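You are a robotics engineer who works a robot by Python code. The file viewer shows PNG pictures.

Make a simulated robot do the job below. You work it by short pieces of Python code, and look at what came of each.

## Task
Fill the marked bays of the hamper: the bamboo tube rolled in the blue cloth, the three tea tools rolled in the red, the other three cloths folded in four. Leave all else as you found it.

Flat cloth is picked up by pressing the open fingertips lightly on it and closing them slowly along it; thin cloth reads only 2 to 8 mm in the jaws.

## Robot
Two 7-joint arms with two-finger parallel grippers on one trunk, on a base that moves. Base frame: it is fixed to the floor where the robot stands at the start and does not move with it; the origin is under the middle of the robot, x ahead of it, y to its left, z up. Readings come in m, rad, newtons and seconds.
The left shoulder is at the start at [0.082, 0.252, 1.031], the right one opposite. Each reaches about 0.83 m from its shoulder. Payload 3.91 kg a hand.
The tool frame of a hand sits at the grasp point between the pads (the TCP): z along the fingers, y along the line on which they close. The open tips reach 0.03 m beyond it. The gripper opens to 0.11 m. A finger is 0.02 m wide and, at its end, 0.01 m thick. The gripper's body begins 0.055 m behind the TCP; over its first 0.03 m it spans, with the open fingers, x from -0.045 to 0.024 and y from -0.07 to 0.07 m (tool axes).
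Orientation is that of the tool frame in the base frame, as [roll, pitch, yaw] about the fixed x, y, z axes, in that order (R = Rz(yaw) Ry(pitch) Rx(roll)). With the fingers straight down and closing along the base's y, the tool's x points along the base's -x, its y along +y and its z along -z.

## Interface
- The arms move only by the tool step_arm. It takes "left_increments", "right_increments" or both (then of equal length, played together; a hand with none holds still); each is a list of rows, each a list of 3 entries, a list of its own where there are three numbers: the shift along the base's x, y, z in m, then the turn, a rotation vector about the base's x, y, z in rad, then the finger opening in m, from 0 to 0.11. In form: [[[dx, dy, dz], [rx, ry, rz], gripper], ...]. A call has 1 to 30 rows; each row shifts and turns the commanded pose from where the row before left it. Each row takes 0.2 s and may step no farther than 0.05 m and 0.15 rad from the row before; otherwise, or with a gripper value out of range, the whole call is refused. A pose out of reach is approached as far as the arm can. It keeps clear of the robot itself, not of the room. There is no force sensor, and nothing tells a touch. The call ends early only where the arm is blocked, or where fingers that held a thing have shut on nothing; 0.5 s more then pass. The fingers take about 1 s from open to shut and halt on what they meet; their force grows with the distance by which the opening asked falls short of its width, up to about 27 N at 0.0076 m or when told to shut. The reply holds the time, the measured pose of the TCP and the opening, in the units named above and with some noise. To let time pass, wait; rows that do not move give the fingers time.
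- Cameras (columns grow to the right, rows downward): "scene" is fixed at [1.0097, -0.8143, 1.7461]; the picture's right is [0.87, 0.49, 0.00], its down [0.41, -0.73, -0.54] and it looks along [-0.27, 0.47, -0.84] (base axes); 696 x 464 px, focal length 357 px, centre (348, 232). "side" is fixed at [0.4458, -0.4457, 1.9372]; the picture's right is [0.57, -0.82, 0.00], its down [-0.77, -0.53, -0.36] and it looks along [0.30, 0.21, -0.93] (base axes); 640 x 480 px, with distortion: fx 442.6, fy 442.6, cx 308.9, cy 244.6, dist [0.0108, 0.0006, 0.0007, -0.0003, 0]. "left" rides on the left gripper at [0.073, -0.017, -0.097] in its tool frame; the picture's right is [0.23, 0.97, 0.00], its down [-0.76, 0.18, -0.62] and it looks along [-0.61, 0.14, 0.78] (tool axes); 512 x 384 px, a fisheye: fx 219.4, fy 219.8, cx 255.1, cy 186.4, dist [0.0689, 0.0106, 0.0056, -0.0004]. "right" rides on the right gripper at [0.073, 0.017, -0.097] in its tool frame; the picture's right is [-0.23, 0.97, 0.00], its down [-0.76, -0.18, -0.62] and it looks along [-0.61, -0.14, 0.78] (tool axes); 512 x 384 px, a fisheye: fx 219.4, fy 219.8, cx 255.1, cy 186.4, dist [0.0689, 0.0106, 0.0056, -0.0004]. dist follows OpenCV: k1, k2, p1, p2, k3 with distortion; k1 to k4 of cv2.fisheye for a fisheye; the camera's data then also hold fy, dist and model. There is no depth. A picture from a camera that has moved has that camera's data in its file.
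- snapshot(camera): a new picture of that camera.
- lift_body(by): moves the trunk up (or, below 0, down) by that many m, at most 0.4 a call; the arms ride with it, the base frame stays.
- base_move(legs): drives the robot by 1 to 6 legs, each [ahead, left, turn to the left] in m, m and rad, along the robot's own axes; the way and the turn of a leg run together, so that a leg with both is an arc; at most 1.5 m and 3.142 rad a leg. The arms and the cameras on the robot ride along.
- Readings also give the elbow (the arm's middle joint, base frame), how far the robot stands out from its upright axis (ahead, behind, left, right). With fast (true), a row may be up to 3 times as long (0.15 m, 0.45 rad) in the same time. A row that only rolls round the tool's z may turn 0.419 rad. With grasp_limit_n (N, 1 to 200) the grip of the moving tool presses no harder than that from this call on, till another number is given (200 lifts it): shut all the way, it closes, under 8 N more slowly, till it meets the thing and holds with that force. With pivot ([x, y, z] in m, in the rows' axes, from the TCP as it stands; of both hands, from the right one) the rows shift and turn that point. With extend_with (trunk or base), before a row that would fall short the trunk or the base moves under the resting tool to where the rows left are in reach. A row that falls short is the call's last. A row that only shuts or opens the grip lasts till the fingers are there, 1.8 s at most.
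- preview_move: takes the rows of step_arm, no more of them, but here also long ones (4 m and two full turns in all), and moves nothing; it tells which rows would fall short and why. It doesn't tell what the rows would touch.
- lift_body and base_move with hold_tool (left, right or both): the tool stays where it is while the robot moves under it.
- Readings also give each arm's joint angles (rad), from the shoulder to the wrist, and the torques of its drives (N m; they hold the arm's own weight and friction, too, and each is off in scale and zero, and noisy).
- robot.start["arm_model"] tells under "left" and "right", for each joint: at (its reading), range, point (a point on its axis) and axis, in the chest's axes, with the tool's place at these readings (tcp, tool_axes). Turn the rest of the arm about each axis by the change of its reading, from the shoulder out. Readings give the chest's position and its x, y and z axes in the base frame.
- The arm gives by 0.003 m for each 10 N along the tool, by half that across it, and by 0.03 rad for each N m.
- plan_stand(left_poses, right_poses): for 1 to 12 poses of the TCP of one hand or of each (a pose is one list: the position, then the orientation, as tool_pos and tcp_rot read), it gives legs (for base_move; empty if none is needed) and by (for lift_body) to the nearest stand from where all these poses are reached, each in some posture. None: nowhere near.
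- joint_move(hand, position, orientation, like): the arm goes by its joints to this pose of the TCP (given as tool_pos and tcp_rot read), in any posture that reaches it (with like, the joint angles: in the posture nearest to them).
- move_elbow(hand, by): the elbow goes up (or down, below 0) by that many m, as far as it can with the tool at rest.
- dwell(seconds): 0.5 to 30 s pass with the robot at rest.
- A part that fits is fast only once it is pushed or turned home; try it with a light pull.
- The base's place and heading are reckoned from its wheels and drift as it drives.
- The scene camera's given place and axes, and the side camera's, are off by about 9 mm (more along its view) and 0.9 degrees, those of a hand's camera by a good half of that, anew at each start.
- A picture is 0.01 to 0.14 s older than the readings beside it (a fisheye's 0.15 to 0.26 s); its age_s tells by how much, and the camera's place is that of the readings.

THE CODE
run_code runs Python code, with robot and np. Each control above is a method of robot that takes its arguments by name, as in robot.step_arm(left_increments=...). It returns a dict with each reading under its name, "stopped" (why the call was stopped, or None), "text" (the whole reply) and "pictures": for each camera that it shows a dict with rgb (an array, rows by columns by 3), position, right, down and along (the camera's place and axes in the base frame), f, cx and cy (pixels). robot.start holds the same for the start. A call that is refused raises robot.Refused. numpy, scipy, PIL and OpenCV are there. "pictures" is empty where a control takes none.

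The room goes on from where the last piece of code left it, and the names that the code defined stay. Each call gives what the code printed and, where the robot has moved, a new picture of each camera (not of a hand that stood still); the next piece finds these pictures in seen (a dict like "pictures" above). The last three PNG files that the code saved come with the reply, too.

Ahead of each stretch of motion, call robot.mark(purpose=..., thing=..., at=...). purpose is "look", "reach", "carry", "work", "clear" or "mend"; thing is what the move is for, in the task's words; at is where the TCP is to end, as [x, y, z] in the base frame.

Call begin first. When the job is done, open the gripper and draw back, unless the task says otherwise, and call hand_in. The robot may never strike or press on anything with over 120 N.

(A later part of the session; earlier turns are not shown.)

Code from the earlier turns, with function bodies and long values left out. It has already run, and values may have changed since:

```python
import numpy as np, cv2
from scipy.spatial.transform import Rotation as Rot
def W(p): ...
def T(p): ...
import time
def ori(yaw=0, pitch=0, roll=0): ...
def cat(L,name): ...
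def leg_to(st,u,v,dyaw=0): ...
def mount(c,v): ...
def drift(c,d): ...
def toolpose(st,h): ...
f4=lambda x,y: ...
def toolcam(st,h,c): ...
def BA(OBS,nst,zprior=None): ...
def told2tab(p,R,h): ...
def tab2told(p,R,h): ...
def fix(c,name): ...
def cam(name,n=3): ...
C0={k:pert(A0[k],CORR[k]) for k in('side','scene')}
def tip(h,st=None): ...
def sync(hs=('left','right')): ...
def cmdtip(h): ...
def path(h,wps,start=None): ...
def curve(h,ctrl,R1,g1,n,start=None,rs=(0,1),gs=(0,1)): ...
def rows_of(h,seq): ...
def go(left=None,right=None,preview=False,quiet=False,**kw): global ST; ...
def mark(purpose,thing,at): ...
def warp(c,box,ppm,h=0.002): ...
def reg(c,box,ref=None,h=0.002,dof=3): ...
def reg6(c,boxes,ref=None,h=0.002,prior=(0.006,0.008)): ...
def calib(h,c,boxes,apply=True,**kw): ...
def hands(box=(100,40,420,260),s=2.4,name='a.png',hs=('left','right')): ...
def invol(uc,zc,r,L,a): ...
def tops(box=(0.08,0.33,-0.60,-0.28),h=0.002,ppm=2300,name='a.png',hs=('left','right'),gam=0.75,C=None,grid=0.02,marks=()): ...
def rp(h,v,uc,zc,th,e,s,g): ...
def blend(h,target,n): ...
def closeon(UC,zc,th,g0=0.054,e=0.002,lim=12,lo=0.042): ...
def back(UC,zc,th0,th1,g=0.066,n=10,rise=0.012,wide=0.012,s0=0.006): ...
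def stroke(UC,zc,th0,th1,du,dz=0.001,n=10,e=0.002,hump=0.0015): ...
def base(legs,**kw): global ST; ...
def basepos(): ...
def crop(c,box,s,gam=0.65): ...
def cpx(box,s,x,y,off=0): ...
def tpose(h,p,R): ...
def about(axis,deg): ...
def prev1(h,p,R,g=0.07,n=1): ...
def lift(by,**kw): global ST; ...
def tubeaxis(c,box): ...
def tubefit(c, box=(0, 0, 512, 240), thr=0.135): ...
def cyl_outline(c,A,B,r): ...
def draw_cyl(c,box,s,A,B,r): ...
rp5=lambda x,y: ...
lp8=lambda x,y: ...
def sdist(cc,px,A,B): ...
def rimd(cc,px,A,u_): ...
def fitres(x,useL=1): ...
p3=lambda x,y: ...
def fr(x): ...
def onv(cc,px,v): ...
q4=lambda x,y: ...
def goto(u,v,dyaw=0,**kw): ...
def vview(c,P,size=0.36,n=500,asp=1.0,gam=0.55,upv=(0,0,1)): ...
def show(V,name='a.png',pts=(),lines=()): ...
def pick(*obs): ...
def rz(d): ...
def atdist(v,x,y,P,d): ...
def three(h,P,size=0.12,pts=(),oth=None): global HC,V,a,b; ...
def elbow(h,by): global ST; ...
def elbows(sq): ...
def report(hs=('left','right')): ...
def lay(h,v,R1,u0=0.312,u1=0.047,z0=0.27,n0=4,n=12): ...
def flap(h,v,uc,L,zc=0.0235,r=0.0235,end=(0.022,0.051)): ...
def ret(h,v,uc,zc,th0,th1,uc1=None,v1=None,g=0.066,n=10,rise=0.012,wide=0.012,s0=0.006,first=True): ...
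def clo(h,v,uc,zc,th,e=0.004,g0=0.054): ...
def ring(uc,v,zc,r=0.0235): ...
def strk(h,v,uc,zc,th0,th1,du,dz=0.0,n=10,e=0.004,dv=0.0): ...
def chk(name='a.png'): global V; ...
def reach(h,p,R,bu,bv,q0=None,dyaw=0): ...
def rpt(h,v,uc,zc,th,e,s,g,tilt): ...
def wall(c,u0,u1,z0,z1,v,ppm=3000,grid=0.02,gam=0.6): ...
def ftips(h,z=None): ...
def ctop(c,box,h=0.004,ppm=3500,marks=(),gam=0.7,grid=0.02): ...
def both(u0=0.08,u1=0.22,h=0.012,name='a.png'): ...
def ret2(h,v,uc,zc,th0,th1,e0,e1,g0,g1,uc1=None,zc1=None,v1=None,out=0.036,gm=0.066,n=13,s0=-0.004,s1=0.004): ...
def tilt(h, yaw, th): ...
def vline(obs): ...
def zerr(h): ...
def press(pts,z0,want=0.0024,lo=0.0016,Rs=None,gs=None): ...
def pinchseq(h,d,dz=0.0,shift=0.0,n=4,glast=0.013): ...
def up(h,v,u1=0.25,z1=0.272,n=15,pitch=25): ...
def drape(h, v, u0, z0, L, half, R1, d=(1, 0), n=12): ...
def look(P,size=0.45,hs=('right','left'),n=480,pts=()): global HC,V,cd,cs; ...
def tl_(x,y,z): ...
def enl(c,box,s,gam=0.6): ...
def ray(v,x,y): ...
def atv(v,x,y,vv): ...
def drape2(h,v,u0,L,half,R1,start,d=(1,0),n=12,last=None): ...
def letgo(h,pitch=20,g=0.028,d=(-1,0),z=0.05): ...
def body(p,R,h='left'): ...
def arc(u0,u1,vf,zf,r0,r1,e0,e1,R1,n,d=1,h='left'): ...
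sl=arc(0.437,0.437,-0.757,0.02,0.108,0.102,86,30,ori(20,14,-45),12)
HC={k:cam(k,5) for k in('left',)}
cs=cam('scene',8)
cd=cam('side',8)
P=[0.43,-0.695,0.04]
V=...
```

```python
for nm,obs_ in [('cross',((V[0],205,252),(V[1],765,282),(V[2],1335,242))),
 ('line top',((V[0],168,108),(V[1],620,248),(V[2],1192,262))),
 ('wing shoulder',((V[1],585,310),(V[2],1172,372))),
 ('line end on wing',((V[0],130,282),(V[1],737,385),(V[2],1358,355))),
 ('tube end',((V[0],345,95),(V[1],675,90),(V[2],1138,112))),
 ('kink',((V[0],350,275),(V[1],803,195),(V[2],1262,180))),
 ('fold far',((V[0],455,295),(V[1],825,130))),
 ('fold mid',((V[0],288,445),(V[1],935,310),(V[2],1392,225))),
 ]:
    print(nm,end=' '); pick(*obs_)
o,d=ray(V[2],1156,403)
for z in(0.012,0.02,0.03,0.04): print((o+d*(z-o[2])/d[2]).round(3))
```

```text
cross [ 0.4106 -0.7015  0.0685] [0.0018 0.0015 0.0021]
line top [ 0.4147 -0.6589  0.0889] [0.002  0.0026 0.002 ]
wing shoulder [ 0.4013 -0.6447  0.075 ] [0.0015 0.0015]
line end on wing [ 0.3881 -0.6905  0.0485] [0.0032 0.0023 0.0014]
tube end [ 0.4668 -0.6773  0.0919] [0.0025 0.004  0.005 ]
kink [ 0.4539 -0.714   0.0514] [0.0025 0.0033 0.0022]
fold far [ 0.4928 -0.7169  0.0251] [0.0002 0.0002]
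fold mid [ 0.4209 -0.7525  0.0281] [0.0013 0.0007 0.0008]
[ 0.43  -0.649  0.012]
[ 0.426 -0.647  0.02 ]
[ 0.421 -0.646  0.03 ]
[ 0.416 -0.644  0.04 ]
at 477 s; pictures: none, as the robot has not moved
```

```python
sl=path('left',[([0.405,-0.670,0.078],ori(15,20,-40),0.0,2),([0.379,-0.666,0.072],ori(8,24,-33),0.0,3),([0.379,-0.660,0.048],ori(0,24,-27),0.0,3),([0.408,-0.651,0.040],ori(0,24,-25),0.0,3),([0.437,-0.644,0.034],ori(0,24,-24),0.0,3)])
print([round(float(body(p_,R_)[:,2].min()),3) for p_,R_,g_ in sl])
go(left=sl)
HC={k:cam(k,3) for k in('left',)}; cs=cam('scene',5); cd=cam('side',5)
P=[0.43,-0.69,0.03]
V=[vview(cs,P,0.19,500,1.1,gam=0.8),vview(cd,P,0.19,500,1.1,gam=0.8,upv=(1,0,0)),vview(HC['left'],P,0.19,500,1.1,gam=0.7)]
show(V,'a.png')
```

```text
[0.085, 0.089, 0.089, 0.089, 0.09, 0.085, 0.081, 0.077, 0.075, 0.074, 0.072, 0.07, 0.069, 0.068]
clock 480.7 wall 13
left tip [ 0.4373 -0.6457  0.0346] err [ 0.3 -1.7  0.6] rot [-0.   0.2 -0.1] open 0.0024 q [ 1.79  1.05 -1.07  1.51  1.58 -1.18  0.47] tau [15.81, 5.69, 9.36, 1.55, 0.04, 0.53] elbow [ 0.05 -0.45  0.18]
at 481 s; pictures: scene, left, side, a.png
```

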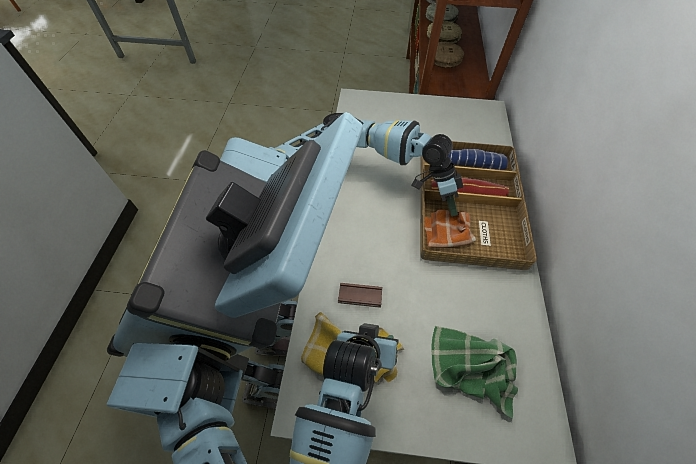

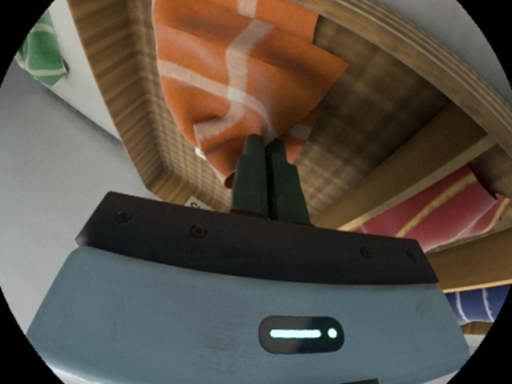

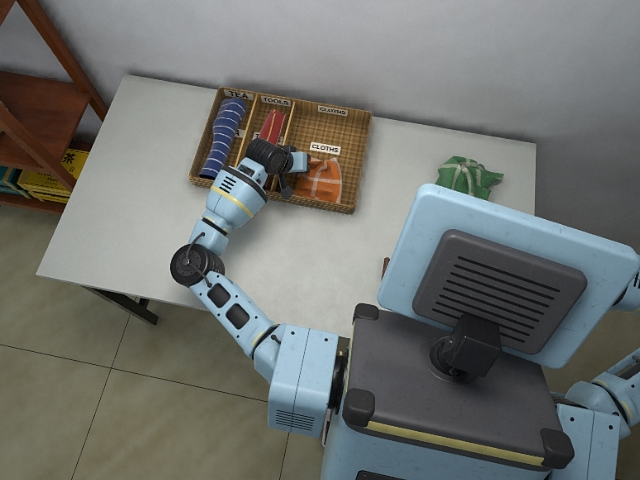

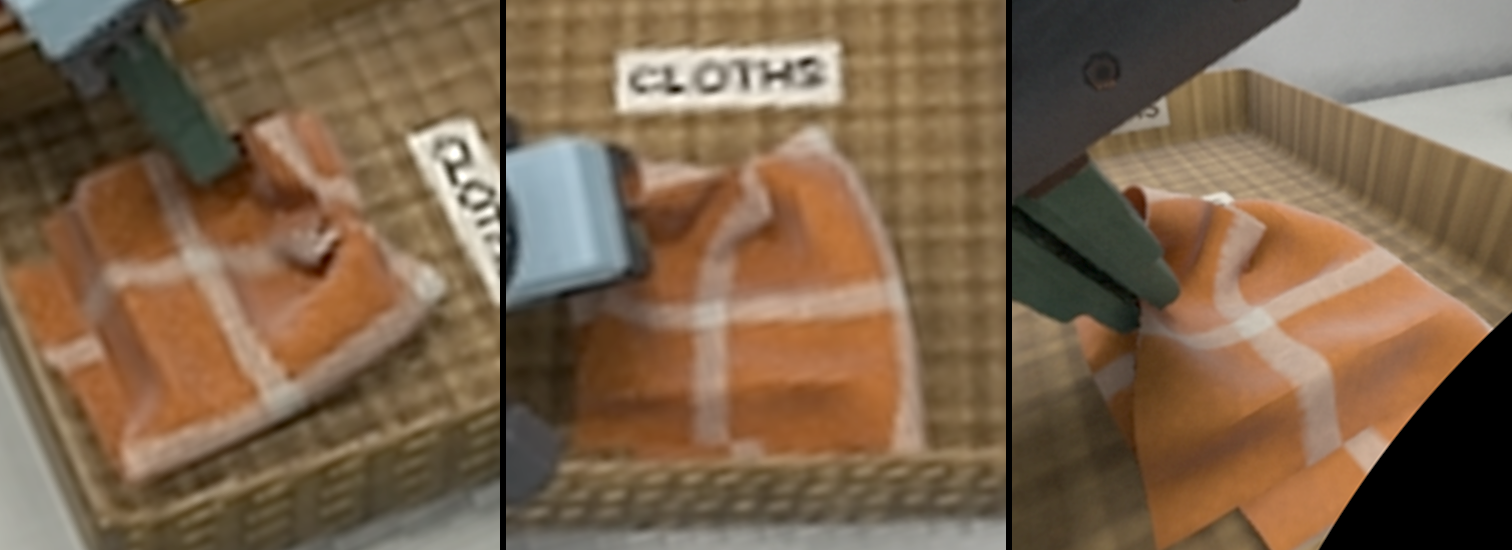

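```python
box=(0.33,0.55,-0.80,-0.56)
cat([ctop(c_,box,0.015,2080) for c_ in(HC['left'],cs,cd)],'b.png')
```

```text
at 481 s; pictures: b.png
```

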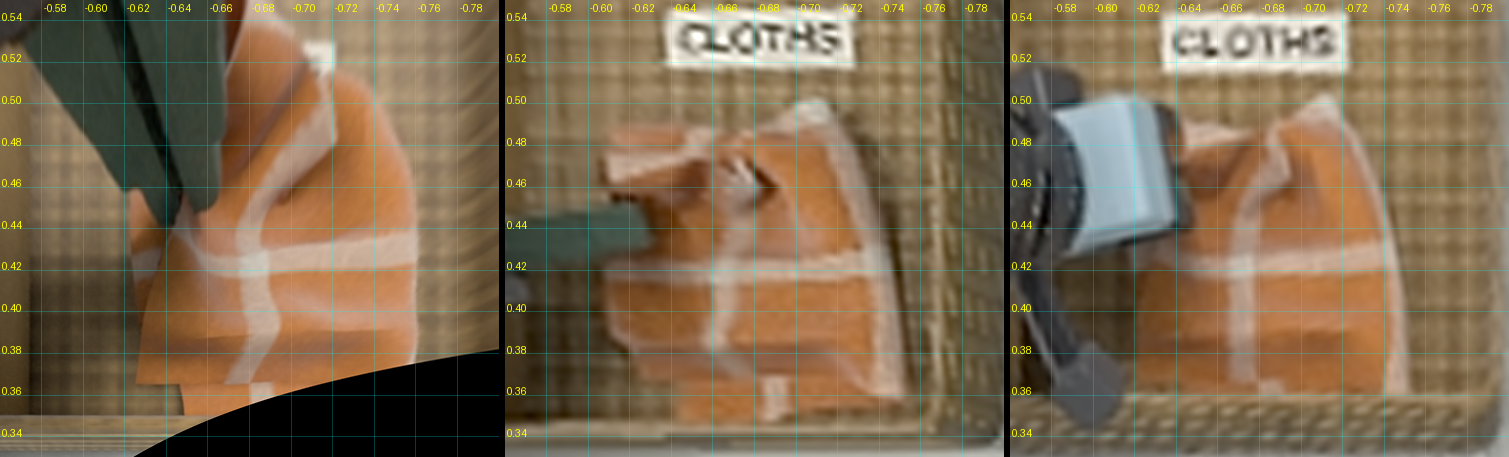

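```python
sl=path('left',[([0.447,-0.641,0.029],ori(0,24,-26),0.0,2)])
p_,R_,_=sl[-1]
sl+=path('left',[(p_+[0,0.004,0.002],None,0.02,3),(p_+[0,0.008,0.002]-R_[:,2]*0.02,None,0.022,2),(p_+[0,0.012,0.01]-R_[:,2]*0.055,None,0.024,2)],start=sl[-1])
sl+=curve('left',[[0.39,-0.60,0.13],[0.30,-0.66,0.17]],ori(0,24,-15),0.036,6,start=sl[-1])
print([round(float(body(p_,R_)[:,2].min()),3) for p_,R_,g_ in sl]); elbows({'left':sl})
mark('clear','orange cloth',sl[-1][0]); go(left=sl)
HC={k:cam(k,3) for k in('left',)}; cs=cam('scene',5); cd=cam('side',5)
P=[0.43,-0.69,0.02]
V=[vview(cs,P,0.19,500,1.1,gam=0.8),vview(cd,P,0.19,500,1.1,gam=0.8,upv=(1,0,0)),vview(HC['left'],P,0.19,500,1.1,gam=0.7)]
show(V,'a.png')
cat([ctop(c_,box,0.015,2080) for c_ in(HC['left'],cs,cd)],'b.png')
```

```text
[0.063, 0.059, 0.06, 0.061, 0.061, 0.07, 0.078, 0.096, 0.114, 0.132, 0.153, 0.175, 0.194, 0.208, 0.217]
left lowest elbow (model) [ 0.05 -0.45  0.17] end elbow [-0.01 -0.41  0.23] end q [ 2.01  1.29 -0.96  2.04  1.64 -1.53  0.81] ik err 0.000
clock 484.3 wall 9
left tip [ 0.3001 -0.6607  0.17  ] err [ 0.1 -0.7  0. ] rot [0.1 0.3 0.1] open 0.0367 q [ 2.    1.28 -0.94  2.04  1.63 -1.54  0.82] tau [11.48, 2.32, 8.16, -1.25, -0.09, 0.45] elbow [-0.01 -0.41  0.23]
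at 484 s; pictures: scene, left, side, a.png, b.png
```

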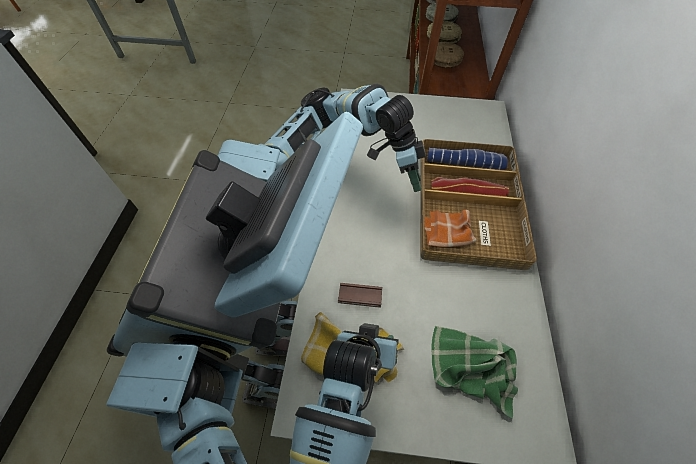

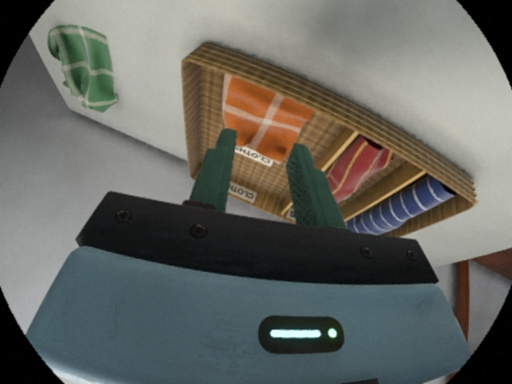

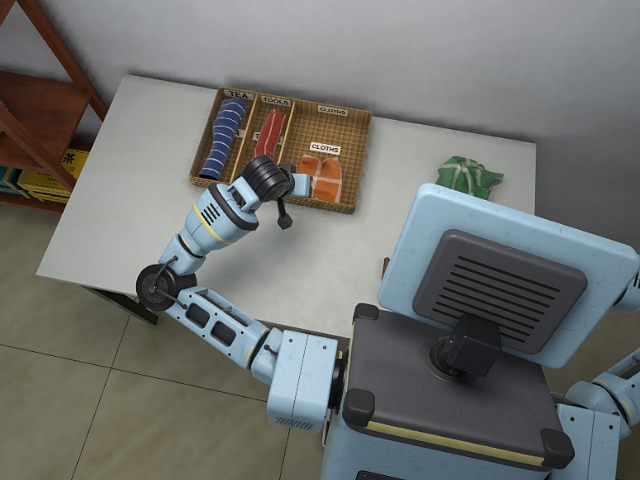

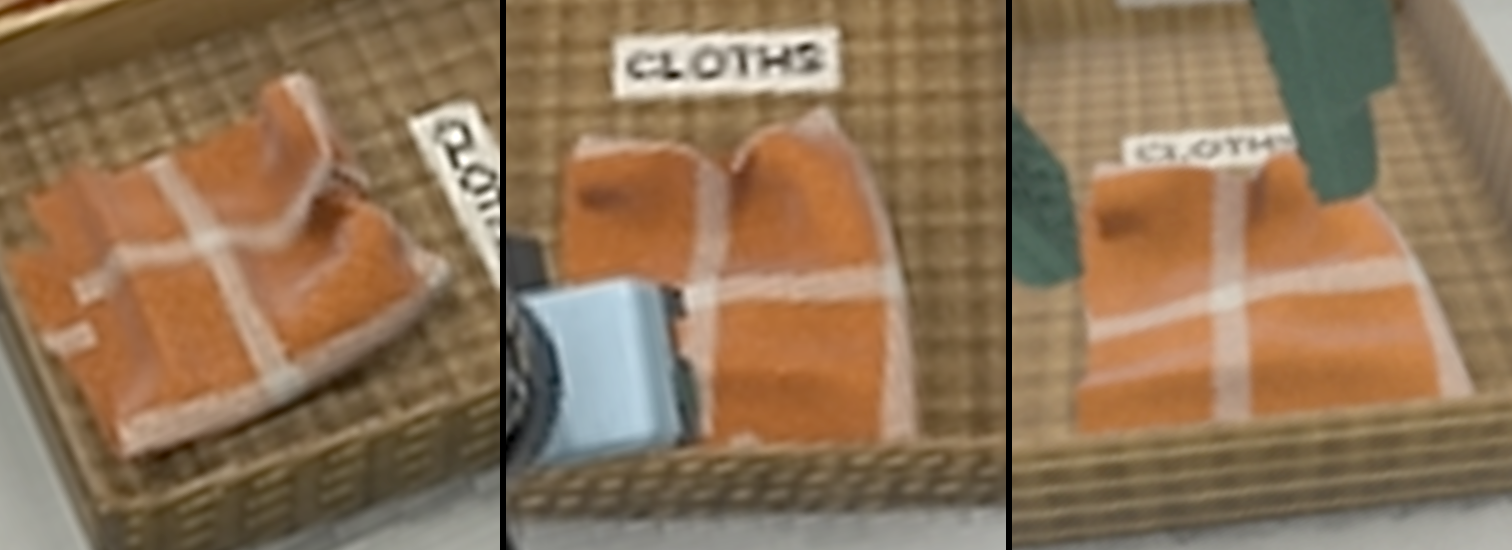

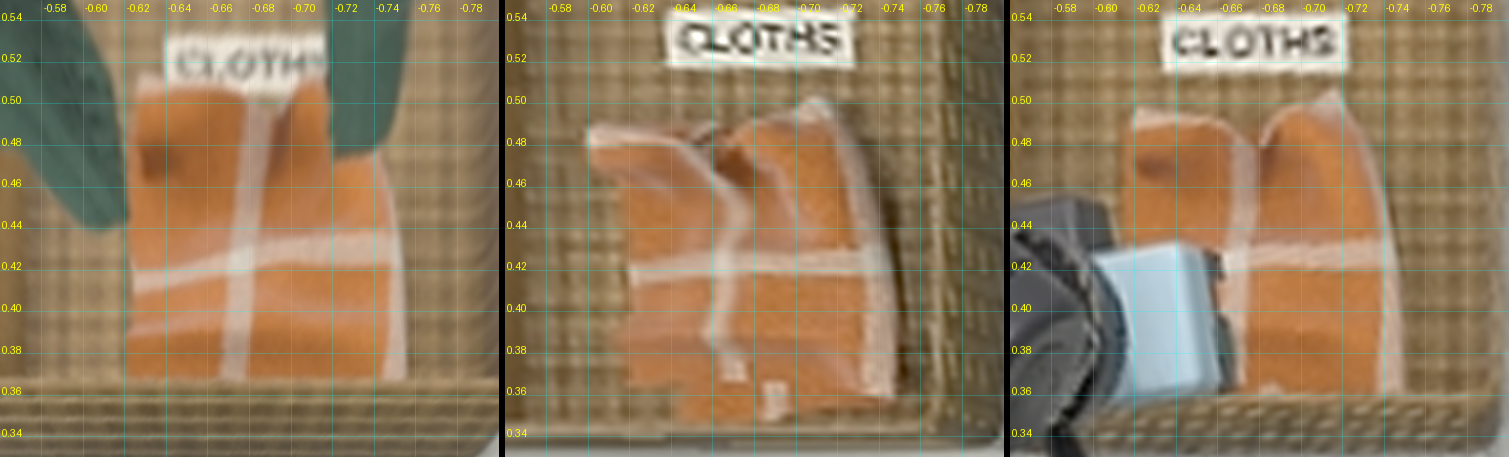

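```python
print(type(C0), list(C0.keys()) if isinstance(C0,dict) else len(C0))
cS,cD=(C0['scene'],C0['side']) if isinstance(C0,dict) else C0
box=(0.0,0.34,-1.26,-0.95)
cat([ctop(c_,box,0.008,2400,gam=0.9) for c_ in(cS,cD)],'a.png')
box=(0.33,0.63,-1.26,-0.95)
cat([ctop(c_,box,0.008,2400,gam=0.7) for c_ in(cs,cD)],'b.png')
```

```text
<class 'dict'> ['side', 'scene']
at 484 s; pictures: a.png, b.png
```

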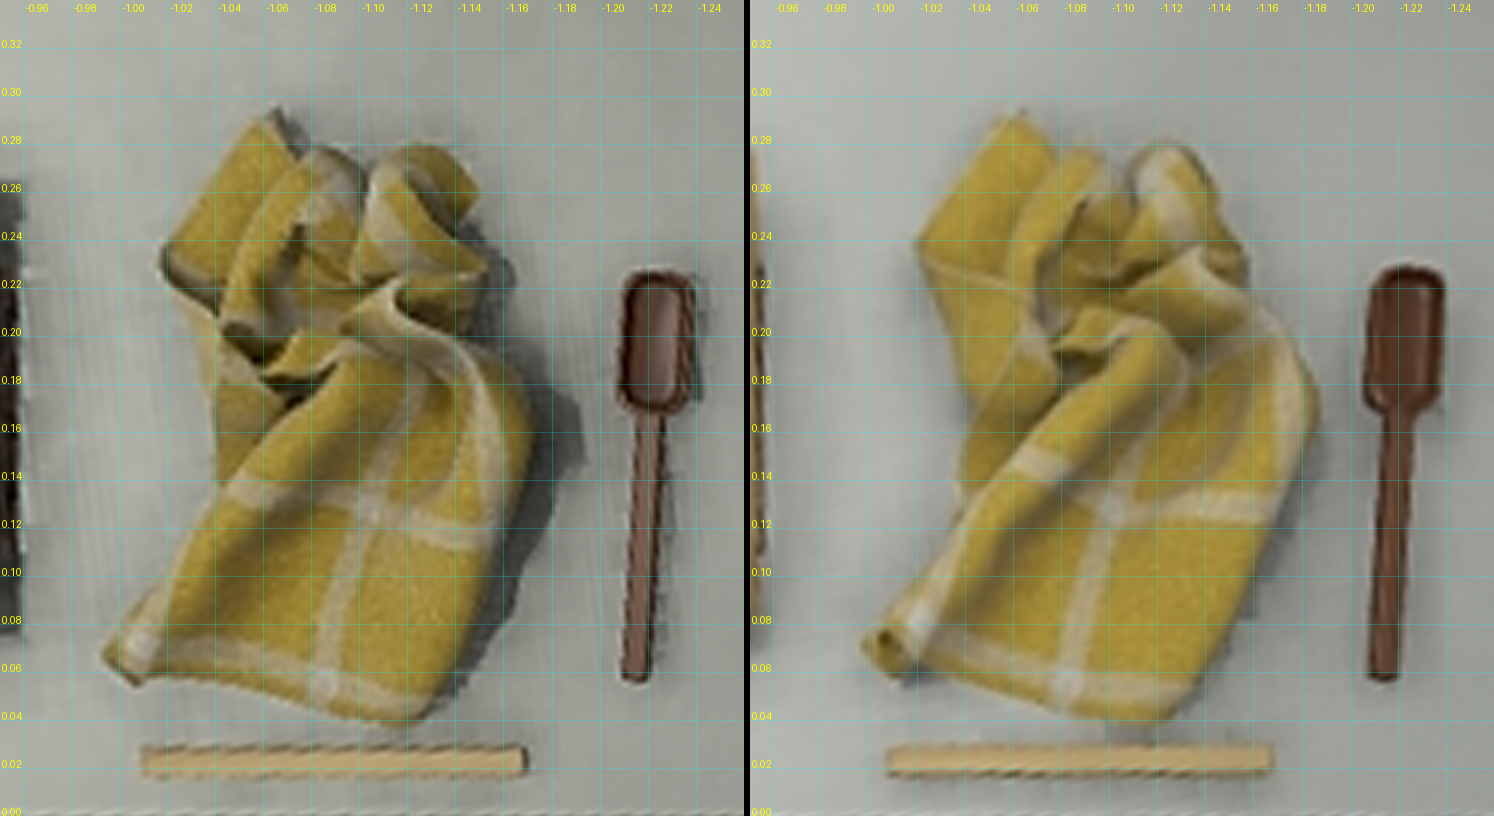

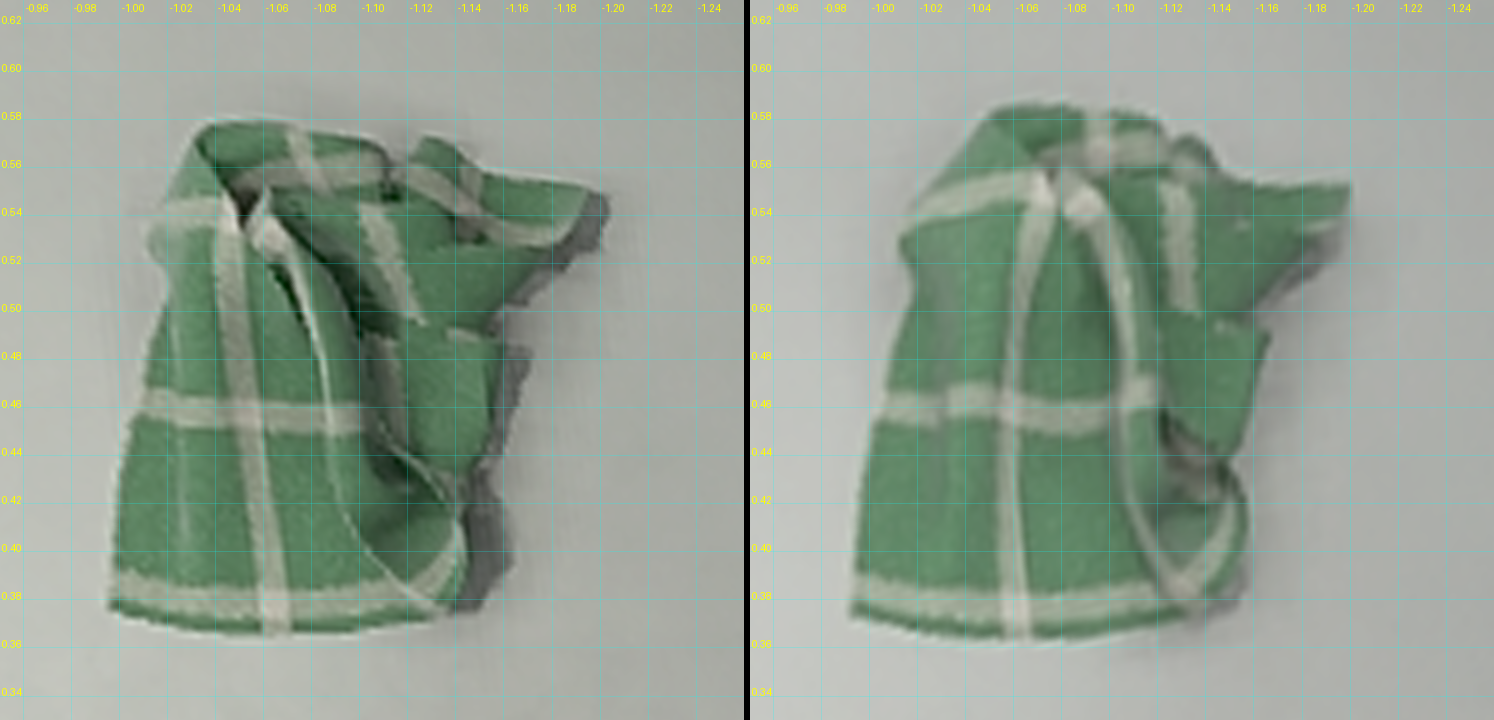

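```python
HC={k:cam(k,5) for k in('left','right')}
V=[vview(HC['right'],[0.17,-1.04,0.01],0.32,1500,0.5,gam=0.8,upv=(0,1,0))]
show(V,'a.png'); print(T(np.array(HC['right']['position'])))
V2=[vview(cS,[0.17,-1.09,0.01],0.32,750,0.8,gam=0.9,upv=(0,1,0)),vview(cD,[0.17,-1.09,0.01],0.32,750,0.8,gam=0.9,upv=(0,1,0))]
show(V2,'b.png')
```

```text
[ 0.17527792 -1.20239715  0.21178087]
at 484 s; pictures: a.png, b.png
```

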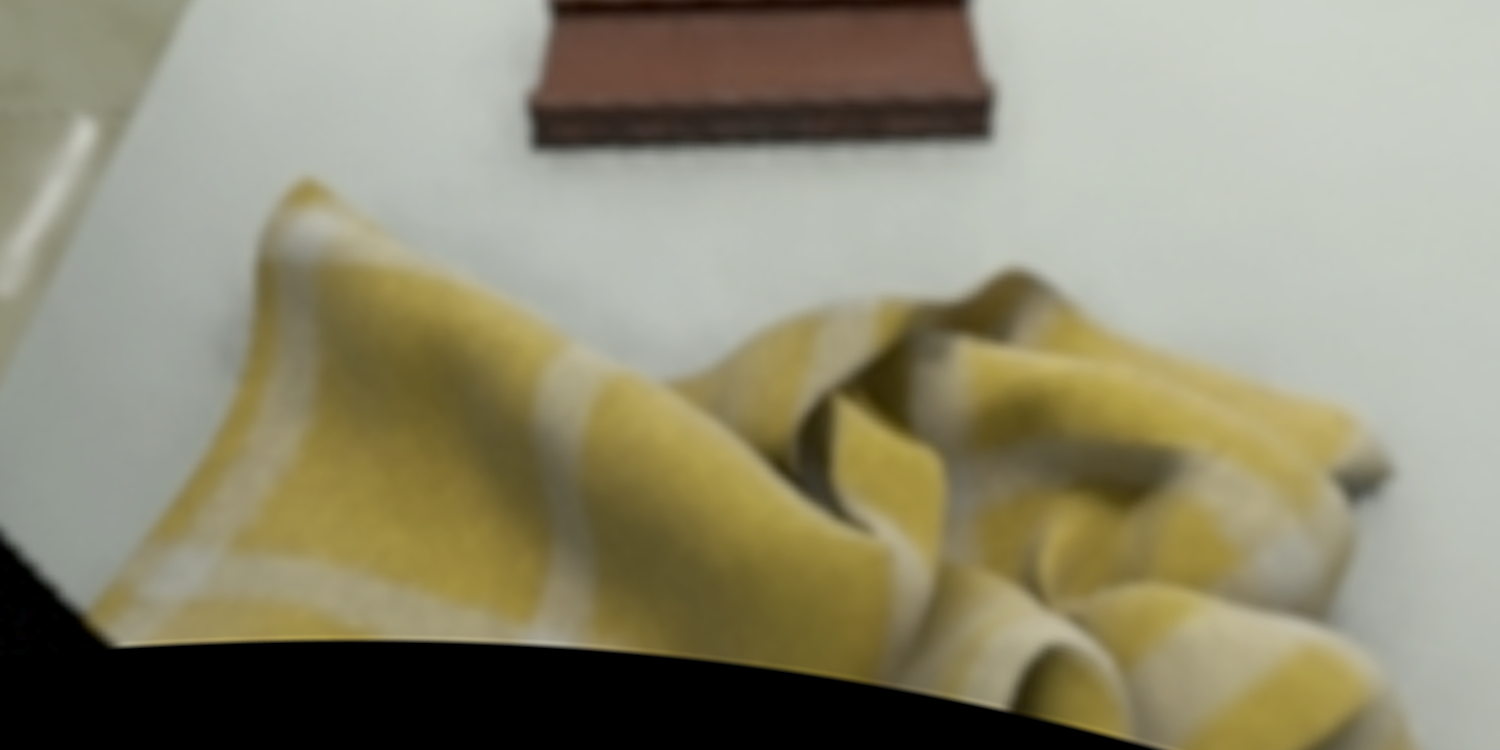

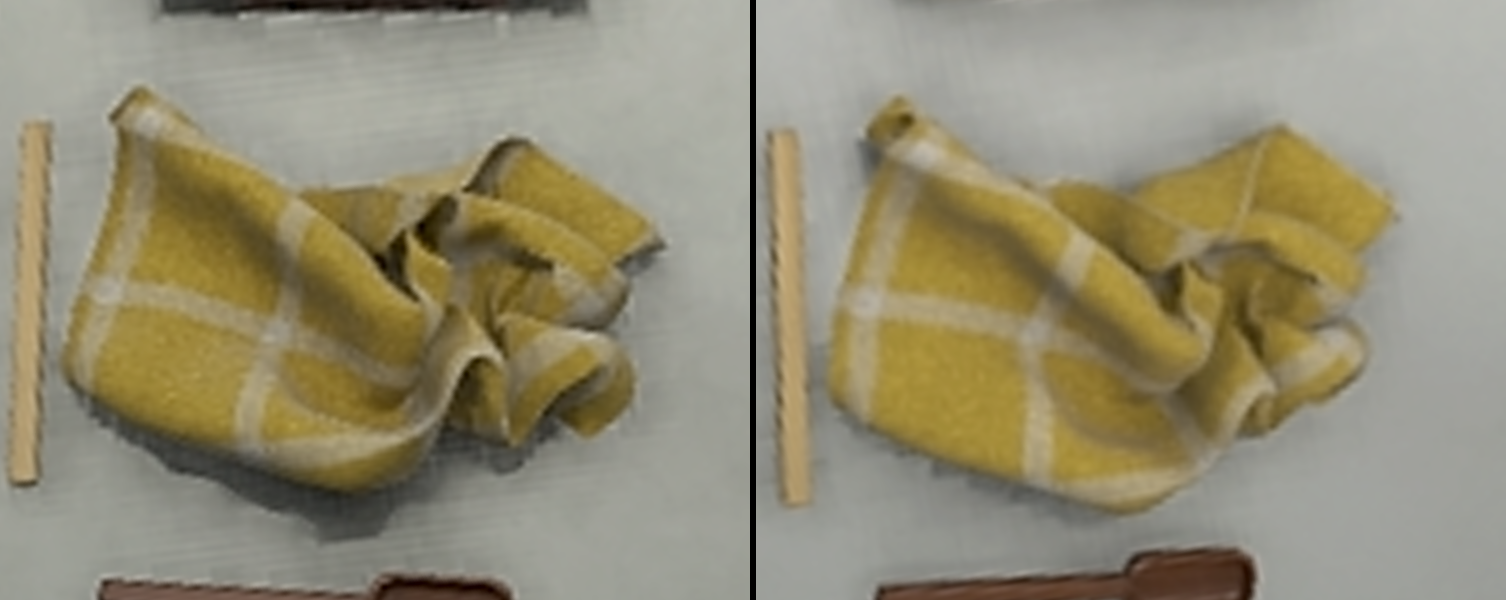

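```python
sr=curve('right',[[0.24,-1.17,0.15],[0.255,-1.205,0.075]],ori(90,5,40),0.03,7)
elbows({'right':sr}); r=go(right=sr,preview=True)
if 'every row' in r['text']:
    mark('reach','yellow cloth',[0.26,-1.14,0.015]); go(right=sr)
    HC={k:cam(k,4) for k in('right',)}; cs=cam('scene',6)
    P=[0.24,-1.125,0.015]
    V=[vview(HC['right'],P,0.17,850,0.8,gam=0.8),vview(cS,P,0.17,650,1.046,gam=0.9,upv=(0,1,0))]
    show(V,'a.png')
```

```text
right lowest elbow (model) [ 0.   -1.54  0.23] end elbow [ 0.   -1.54  0.23] end q [ 2.12  1.26 -1.5   2.11  2.   -1.03 -0.81] ik err 0.000
right rows 7 max step 0.030 0.035
every row is in reach
clock 486.2 wall 1
right tip [ 0.255  -1.2053  0.0753] err [-0.  -0.3  0.3] rot [-0.1 -0.1  0.1] open 0.0317 q [ 2.07  1.26 -1.44  2.11  1.99 -1.05 -0.8 ] tau [10.53, 1.2, 7.96, 0.19, 0.29, 0.47] elbow [ 0.   -1.54  0.23]
at 486 s; pictures: scene, right, side, a.png
```

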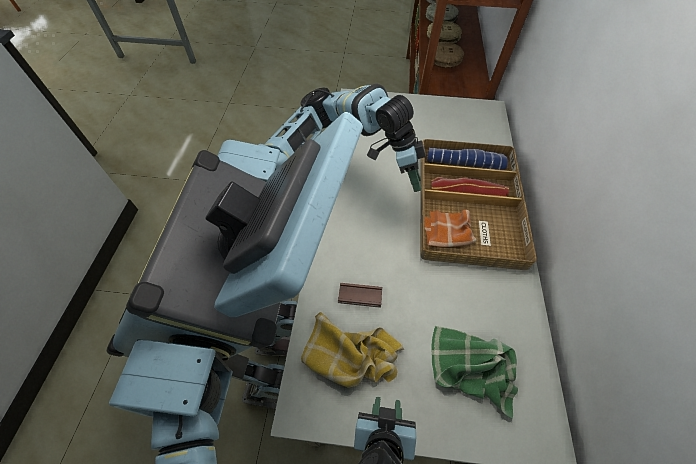

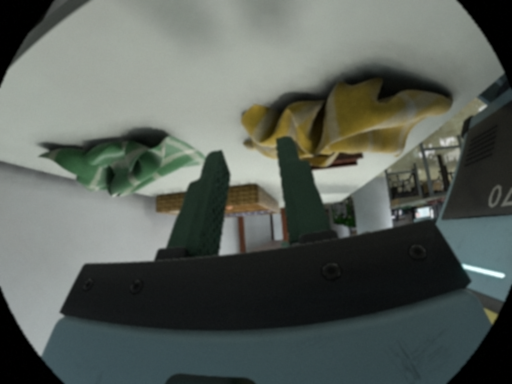

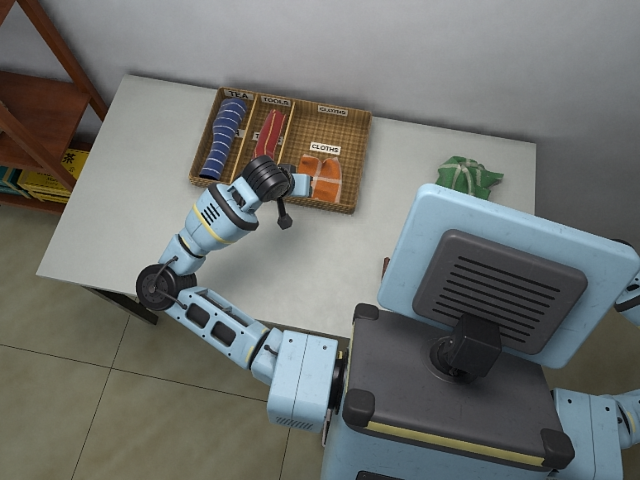

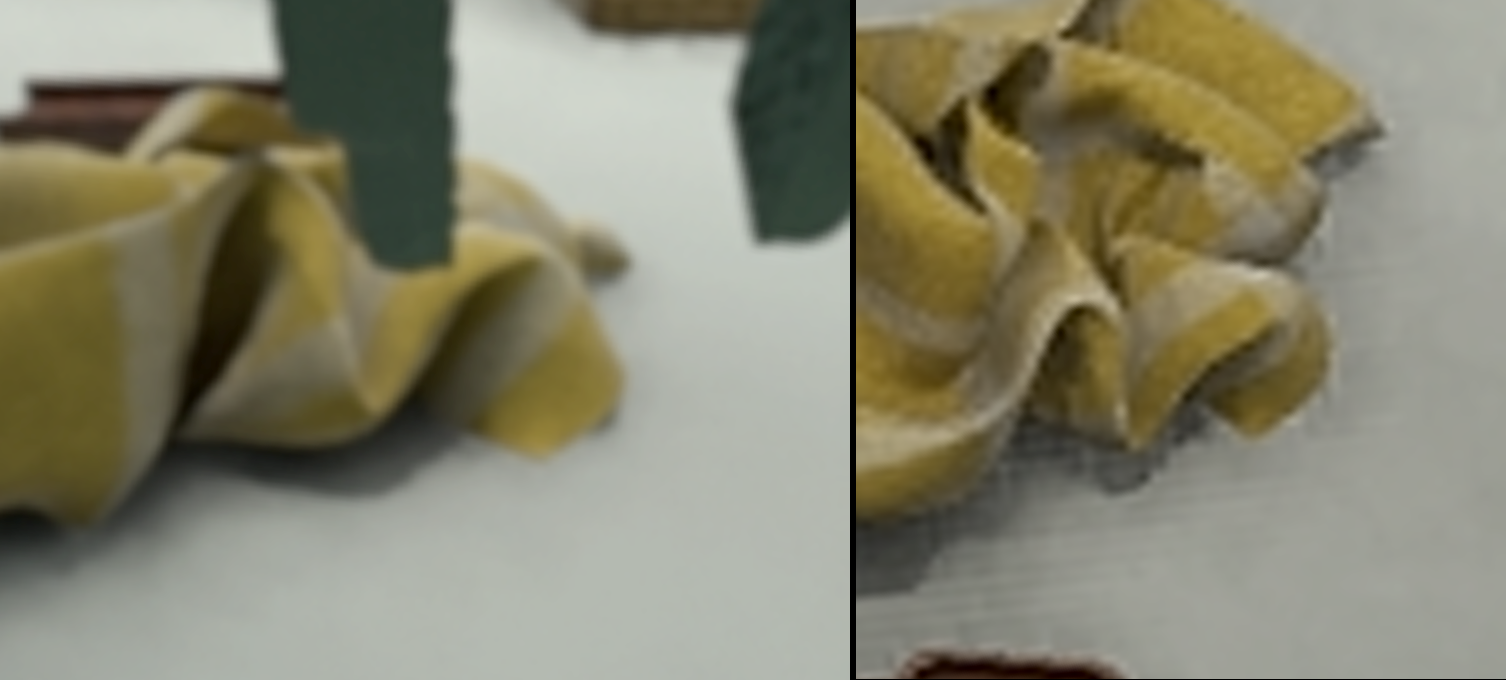

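```python
K={}
for nm,obs_ in [('corner',((V[0],542,460),(V[1],1258,437))),('right',((V[0],622,385),(V[1],1330,368))),('left',((V[0],472,425),(V[1],1212,400))),
 ('archtop',((V[0],535,255),(V[1],1272,322))),('stripeR',((V[0],570,280),(V[1],1312,312))),('valley',((V[0],372,418),(V[1],1135,450))),('peak',((V[0],265,160),(V[1],1085,305))),('top',((V[0],500,228),(V[1],1235,262)))]:
    print(nm,end=' '); K[nm]=pick(*obs_)
P=[0.255,-1.13,0.015]
V=[vview(HC['right'],P,0.09,500,1.0,gam=0.8),vview(cS,P,0.09,500,1.0,gam=0.9,upv=(0,1,0)),vview(cD,P,0.09,500,1.0,gam=0.9,upv=(0,1,0))]
show(V,'a.png',pts=list(K.values()))
```

```text
corner [ 2.6110e-01 -1.1479e+00  2.0000e-04] [0.0004 0.0004]
right [ 0.2799 -1.1301  0.0058] [0.0003 0.0003]
left [ 0.2487 -1.1386  0.003 ] [0.0004 0.0004]
archtop [ 0.2621 -1.124   0.0322] [0.0004 0.0004]
stripeR [ 0.2718 -1.1191  0.0244] [0.0018 0.0018]
valley [ 0.2284 -1.1547  0.0149] [0.0002 0.0002]
peak [ 0.212  -1.1254  0.0533] [0.0014 0.0014]
top [ 0.2549 -1.1084  0.0318] [0.0019 0.0019]
at 486 s; pictures: a.png
```

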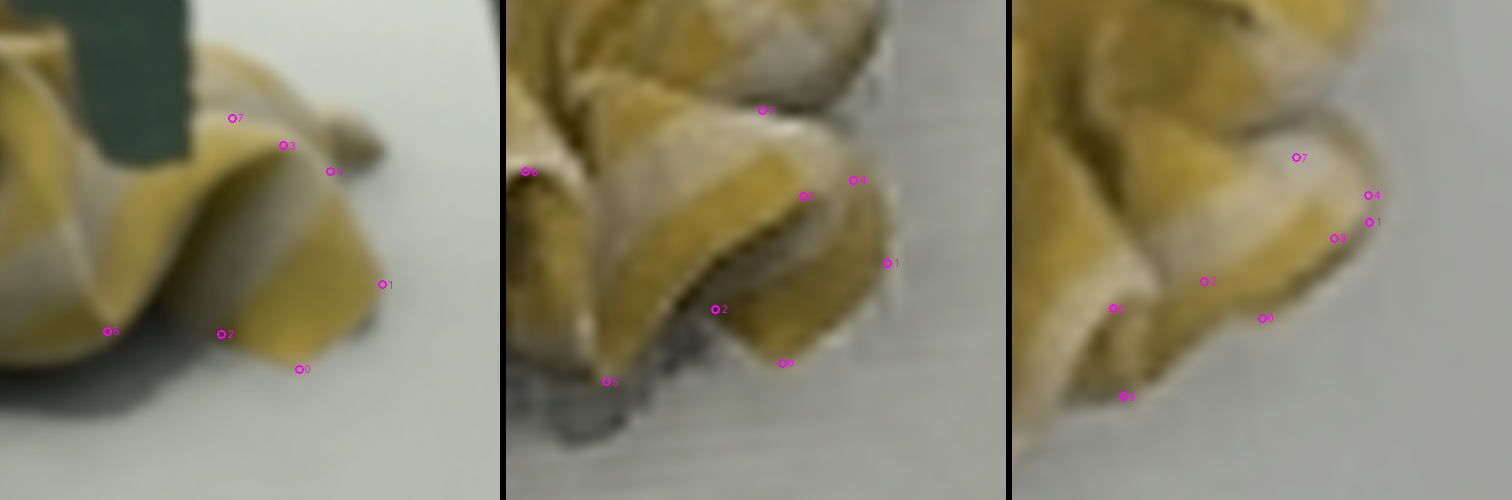

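```python
sr=curve('right',[[0.264,-1.155,0.07],[0.264,-1.123,0.012]],ori(90,0,28),0.04,6)
go(right=sr)
c_=cam('right',2); V=[vview(c_,[0.26,-1.125,0.015],0.12,600,0.9,gam=0.8)]
go(right=path('right',[(None,None,0.02,2),(None,None,0.0,2),(None,None,0.0,2)]))
c_=cam('right',2); V+=[vview(c_,[0.26,-1.125,0.015],0.12,600,0.9,gam=0.8)]; show(V,'a.png')
```

```text
clock 487.9 wall 2
right tip [ 0.264  -1.1235  0.0116] err [ 0.  -0.5 -0.4] rot [ 0.   0.2 -0. ] open 0.0387 q [ 2.12  0.91 -1.62  2.04  1.74 -1.08 -0.5 ] tau [14.45, -0.21, 8.18, 0.41, 0.3, 0.25] elbow [ 0.1  -1.47  0.22]
clock 494.4 wall 15
right tip [ 0.264  -1.1234  0.0117] err [-0.  -0.4 -0.3] rot [-0.1  0.2 -0. ] open 0.0018 q [ 2.12  0.91 -1.62  2.04  1.74 -1.08 -0.5 ] tau [14.04, -0.04, 8.27, 0.5, 0.21, 0.33] elbow [ 0.1  -1.47  0.22]
at 494 s; pictures: scene, right, side, a.png
```

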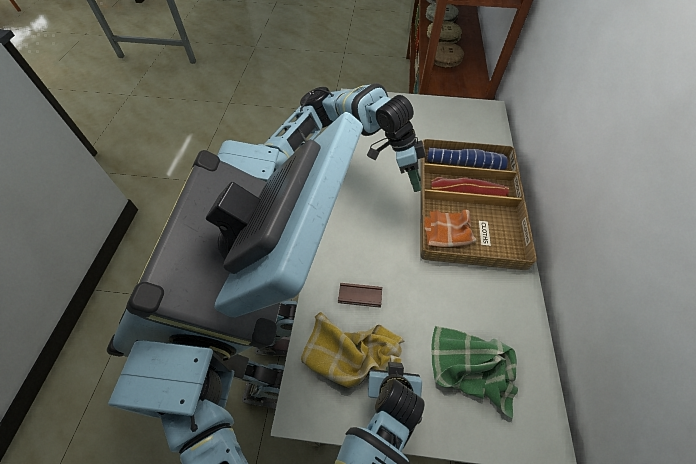

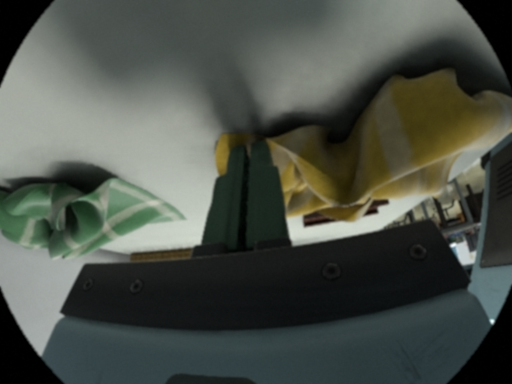

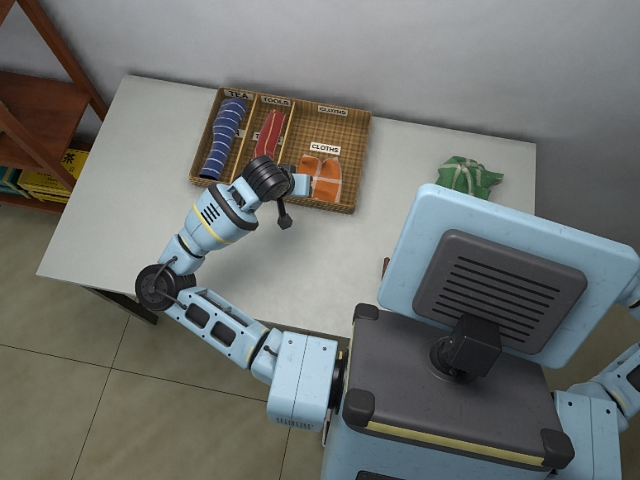

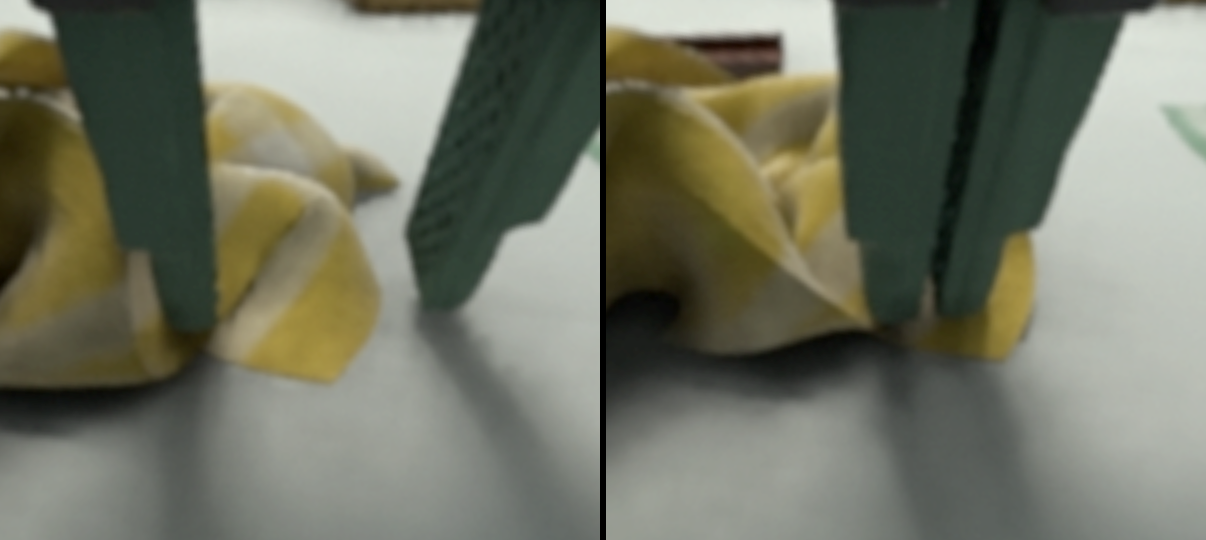

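```python
sr=curve('right',[[0.264,-1.125,0.1],[0.27,-1.11,0.3],[0.28,-1.10,0.40]],ori(90,0,55),0.0,18)
sl=curve('left',[[0.26,-0.78,0.19],[0.235,-0.895,0.185]],ori(-90,0,-70),0.04,18)
elbows({'left':sl,'right':sr}); r=go(left=sl,right=sr,preview=True)
if 'every row' in r['text']:
    mark('carry','yellow cloth',sr[-1][0]); go(left=sl,right=sr); time.sleep(2)
    cs=cam('scene',3); cd=cam('side',3); HC={k:cam(k,2) for k in('left','right')}
    P=[0.28,-1.09,0.24]
    V=[vview(HC['left'],P,0.3,500,1.4),vview(cs,P,0.3,500,1.4,gam=0.7),vview(cd,P,0.3,500,1.4,gam=0.7,upv=(1,0,0))]
    show(V,'a.png')
```

```text
left lowest elbow (model) [ 0.04 -0.45  0.16] end elbow [ 0.04 -0.45  0.16] end q [ 1.65  1.06 -0.85  2.12  2.24 -0.92 -0.75] ik err 0.000
right lowest elbow (model) [ 0.1  -1.48  0.23] end elbow [ 0.11 -1.44  0.34] end q [ 2.53  0.78 -1.19  1.57  2.4  -1.36 -0.5 ] ik err 0.000
left rows 18 max step 0.017 0.091
right rows 18 max step 0.028 0.026
every row is in reach
clock 498.5 wall 12
left tip [ 0.2349 -0.8964  0.1857] err [-0.1 -1.4  0.7] rot [-0.  -0.  -0.1] open 0.0398 q [ 1.64  1.05 -0.83  2.12  2.22 -0.92 -0.73] tau [13.49, 5.2, 8.87, 1.38, 0.31, 0.62] elbow [ 0.04 -0.45  0.16]
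right tip [ 0.2803 -1.0998  0.4006] err [0.3 0.2 0.6] rot [ 0.  -0.1 -0.1] open 0.0018 q [ 2.54  0.78 -1.2   1.57  2.4  -1.36 -0.5 ] tau [14.32, -2.07, 7.06, -1.35, 0.37, 0.78] elbow [ 0.11 -1.44  0.34]
at 501 s; pictures: scene, right, left, side, a.png
```

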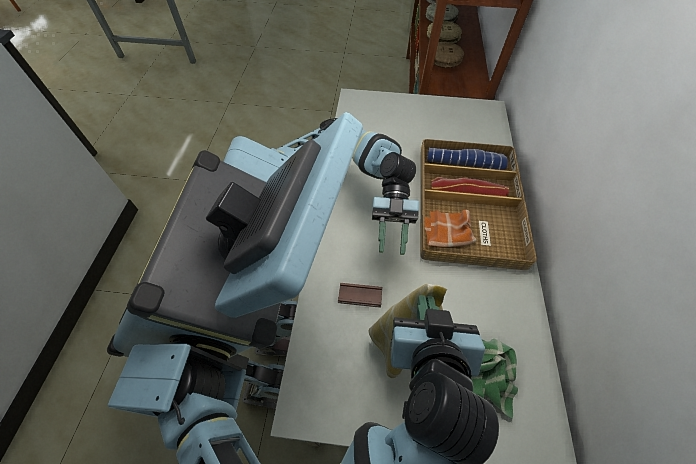

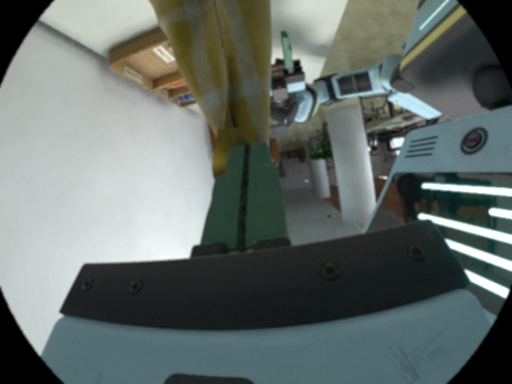

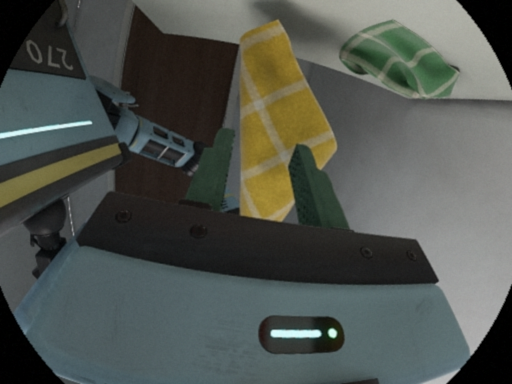

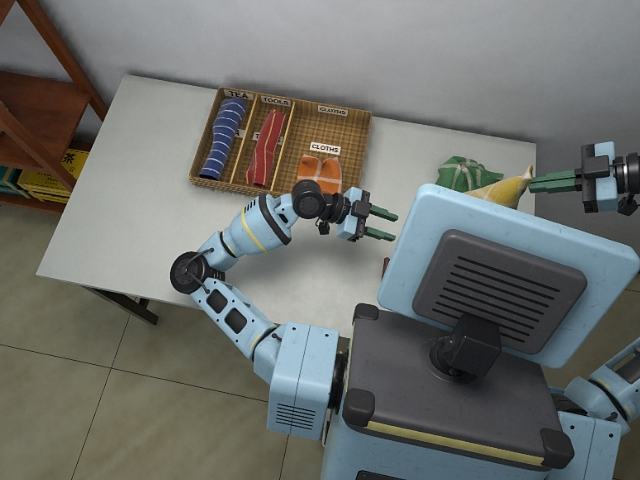

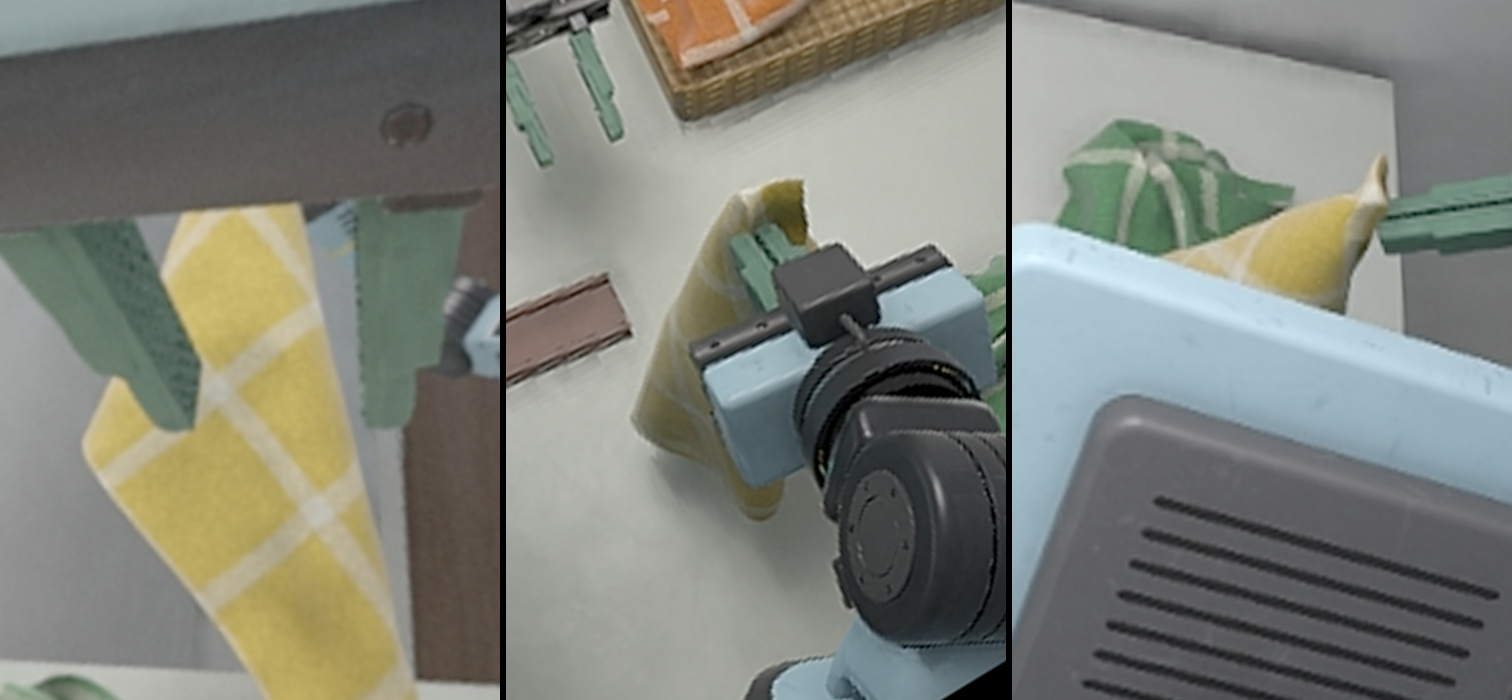

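```python
HC={k:cam(k,4) for k in('left','right')}
V=[vview(HC['left'],[0.28,-1.09,0.16],0.26,600,1.4,gam=0.7),vview(HC['right'],[0.28,-1.10,0.33],0.16,800,1.05,gam=0.5)]
show(V,'a.png'); print(T(np.array(HC['right']['position'])))
```

```text
[ 0.26053373 -1.23648867  0.41229977]
at 501 s; pictures: a.png
```

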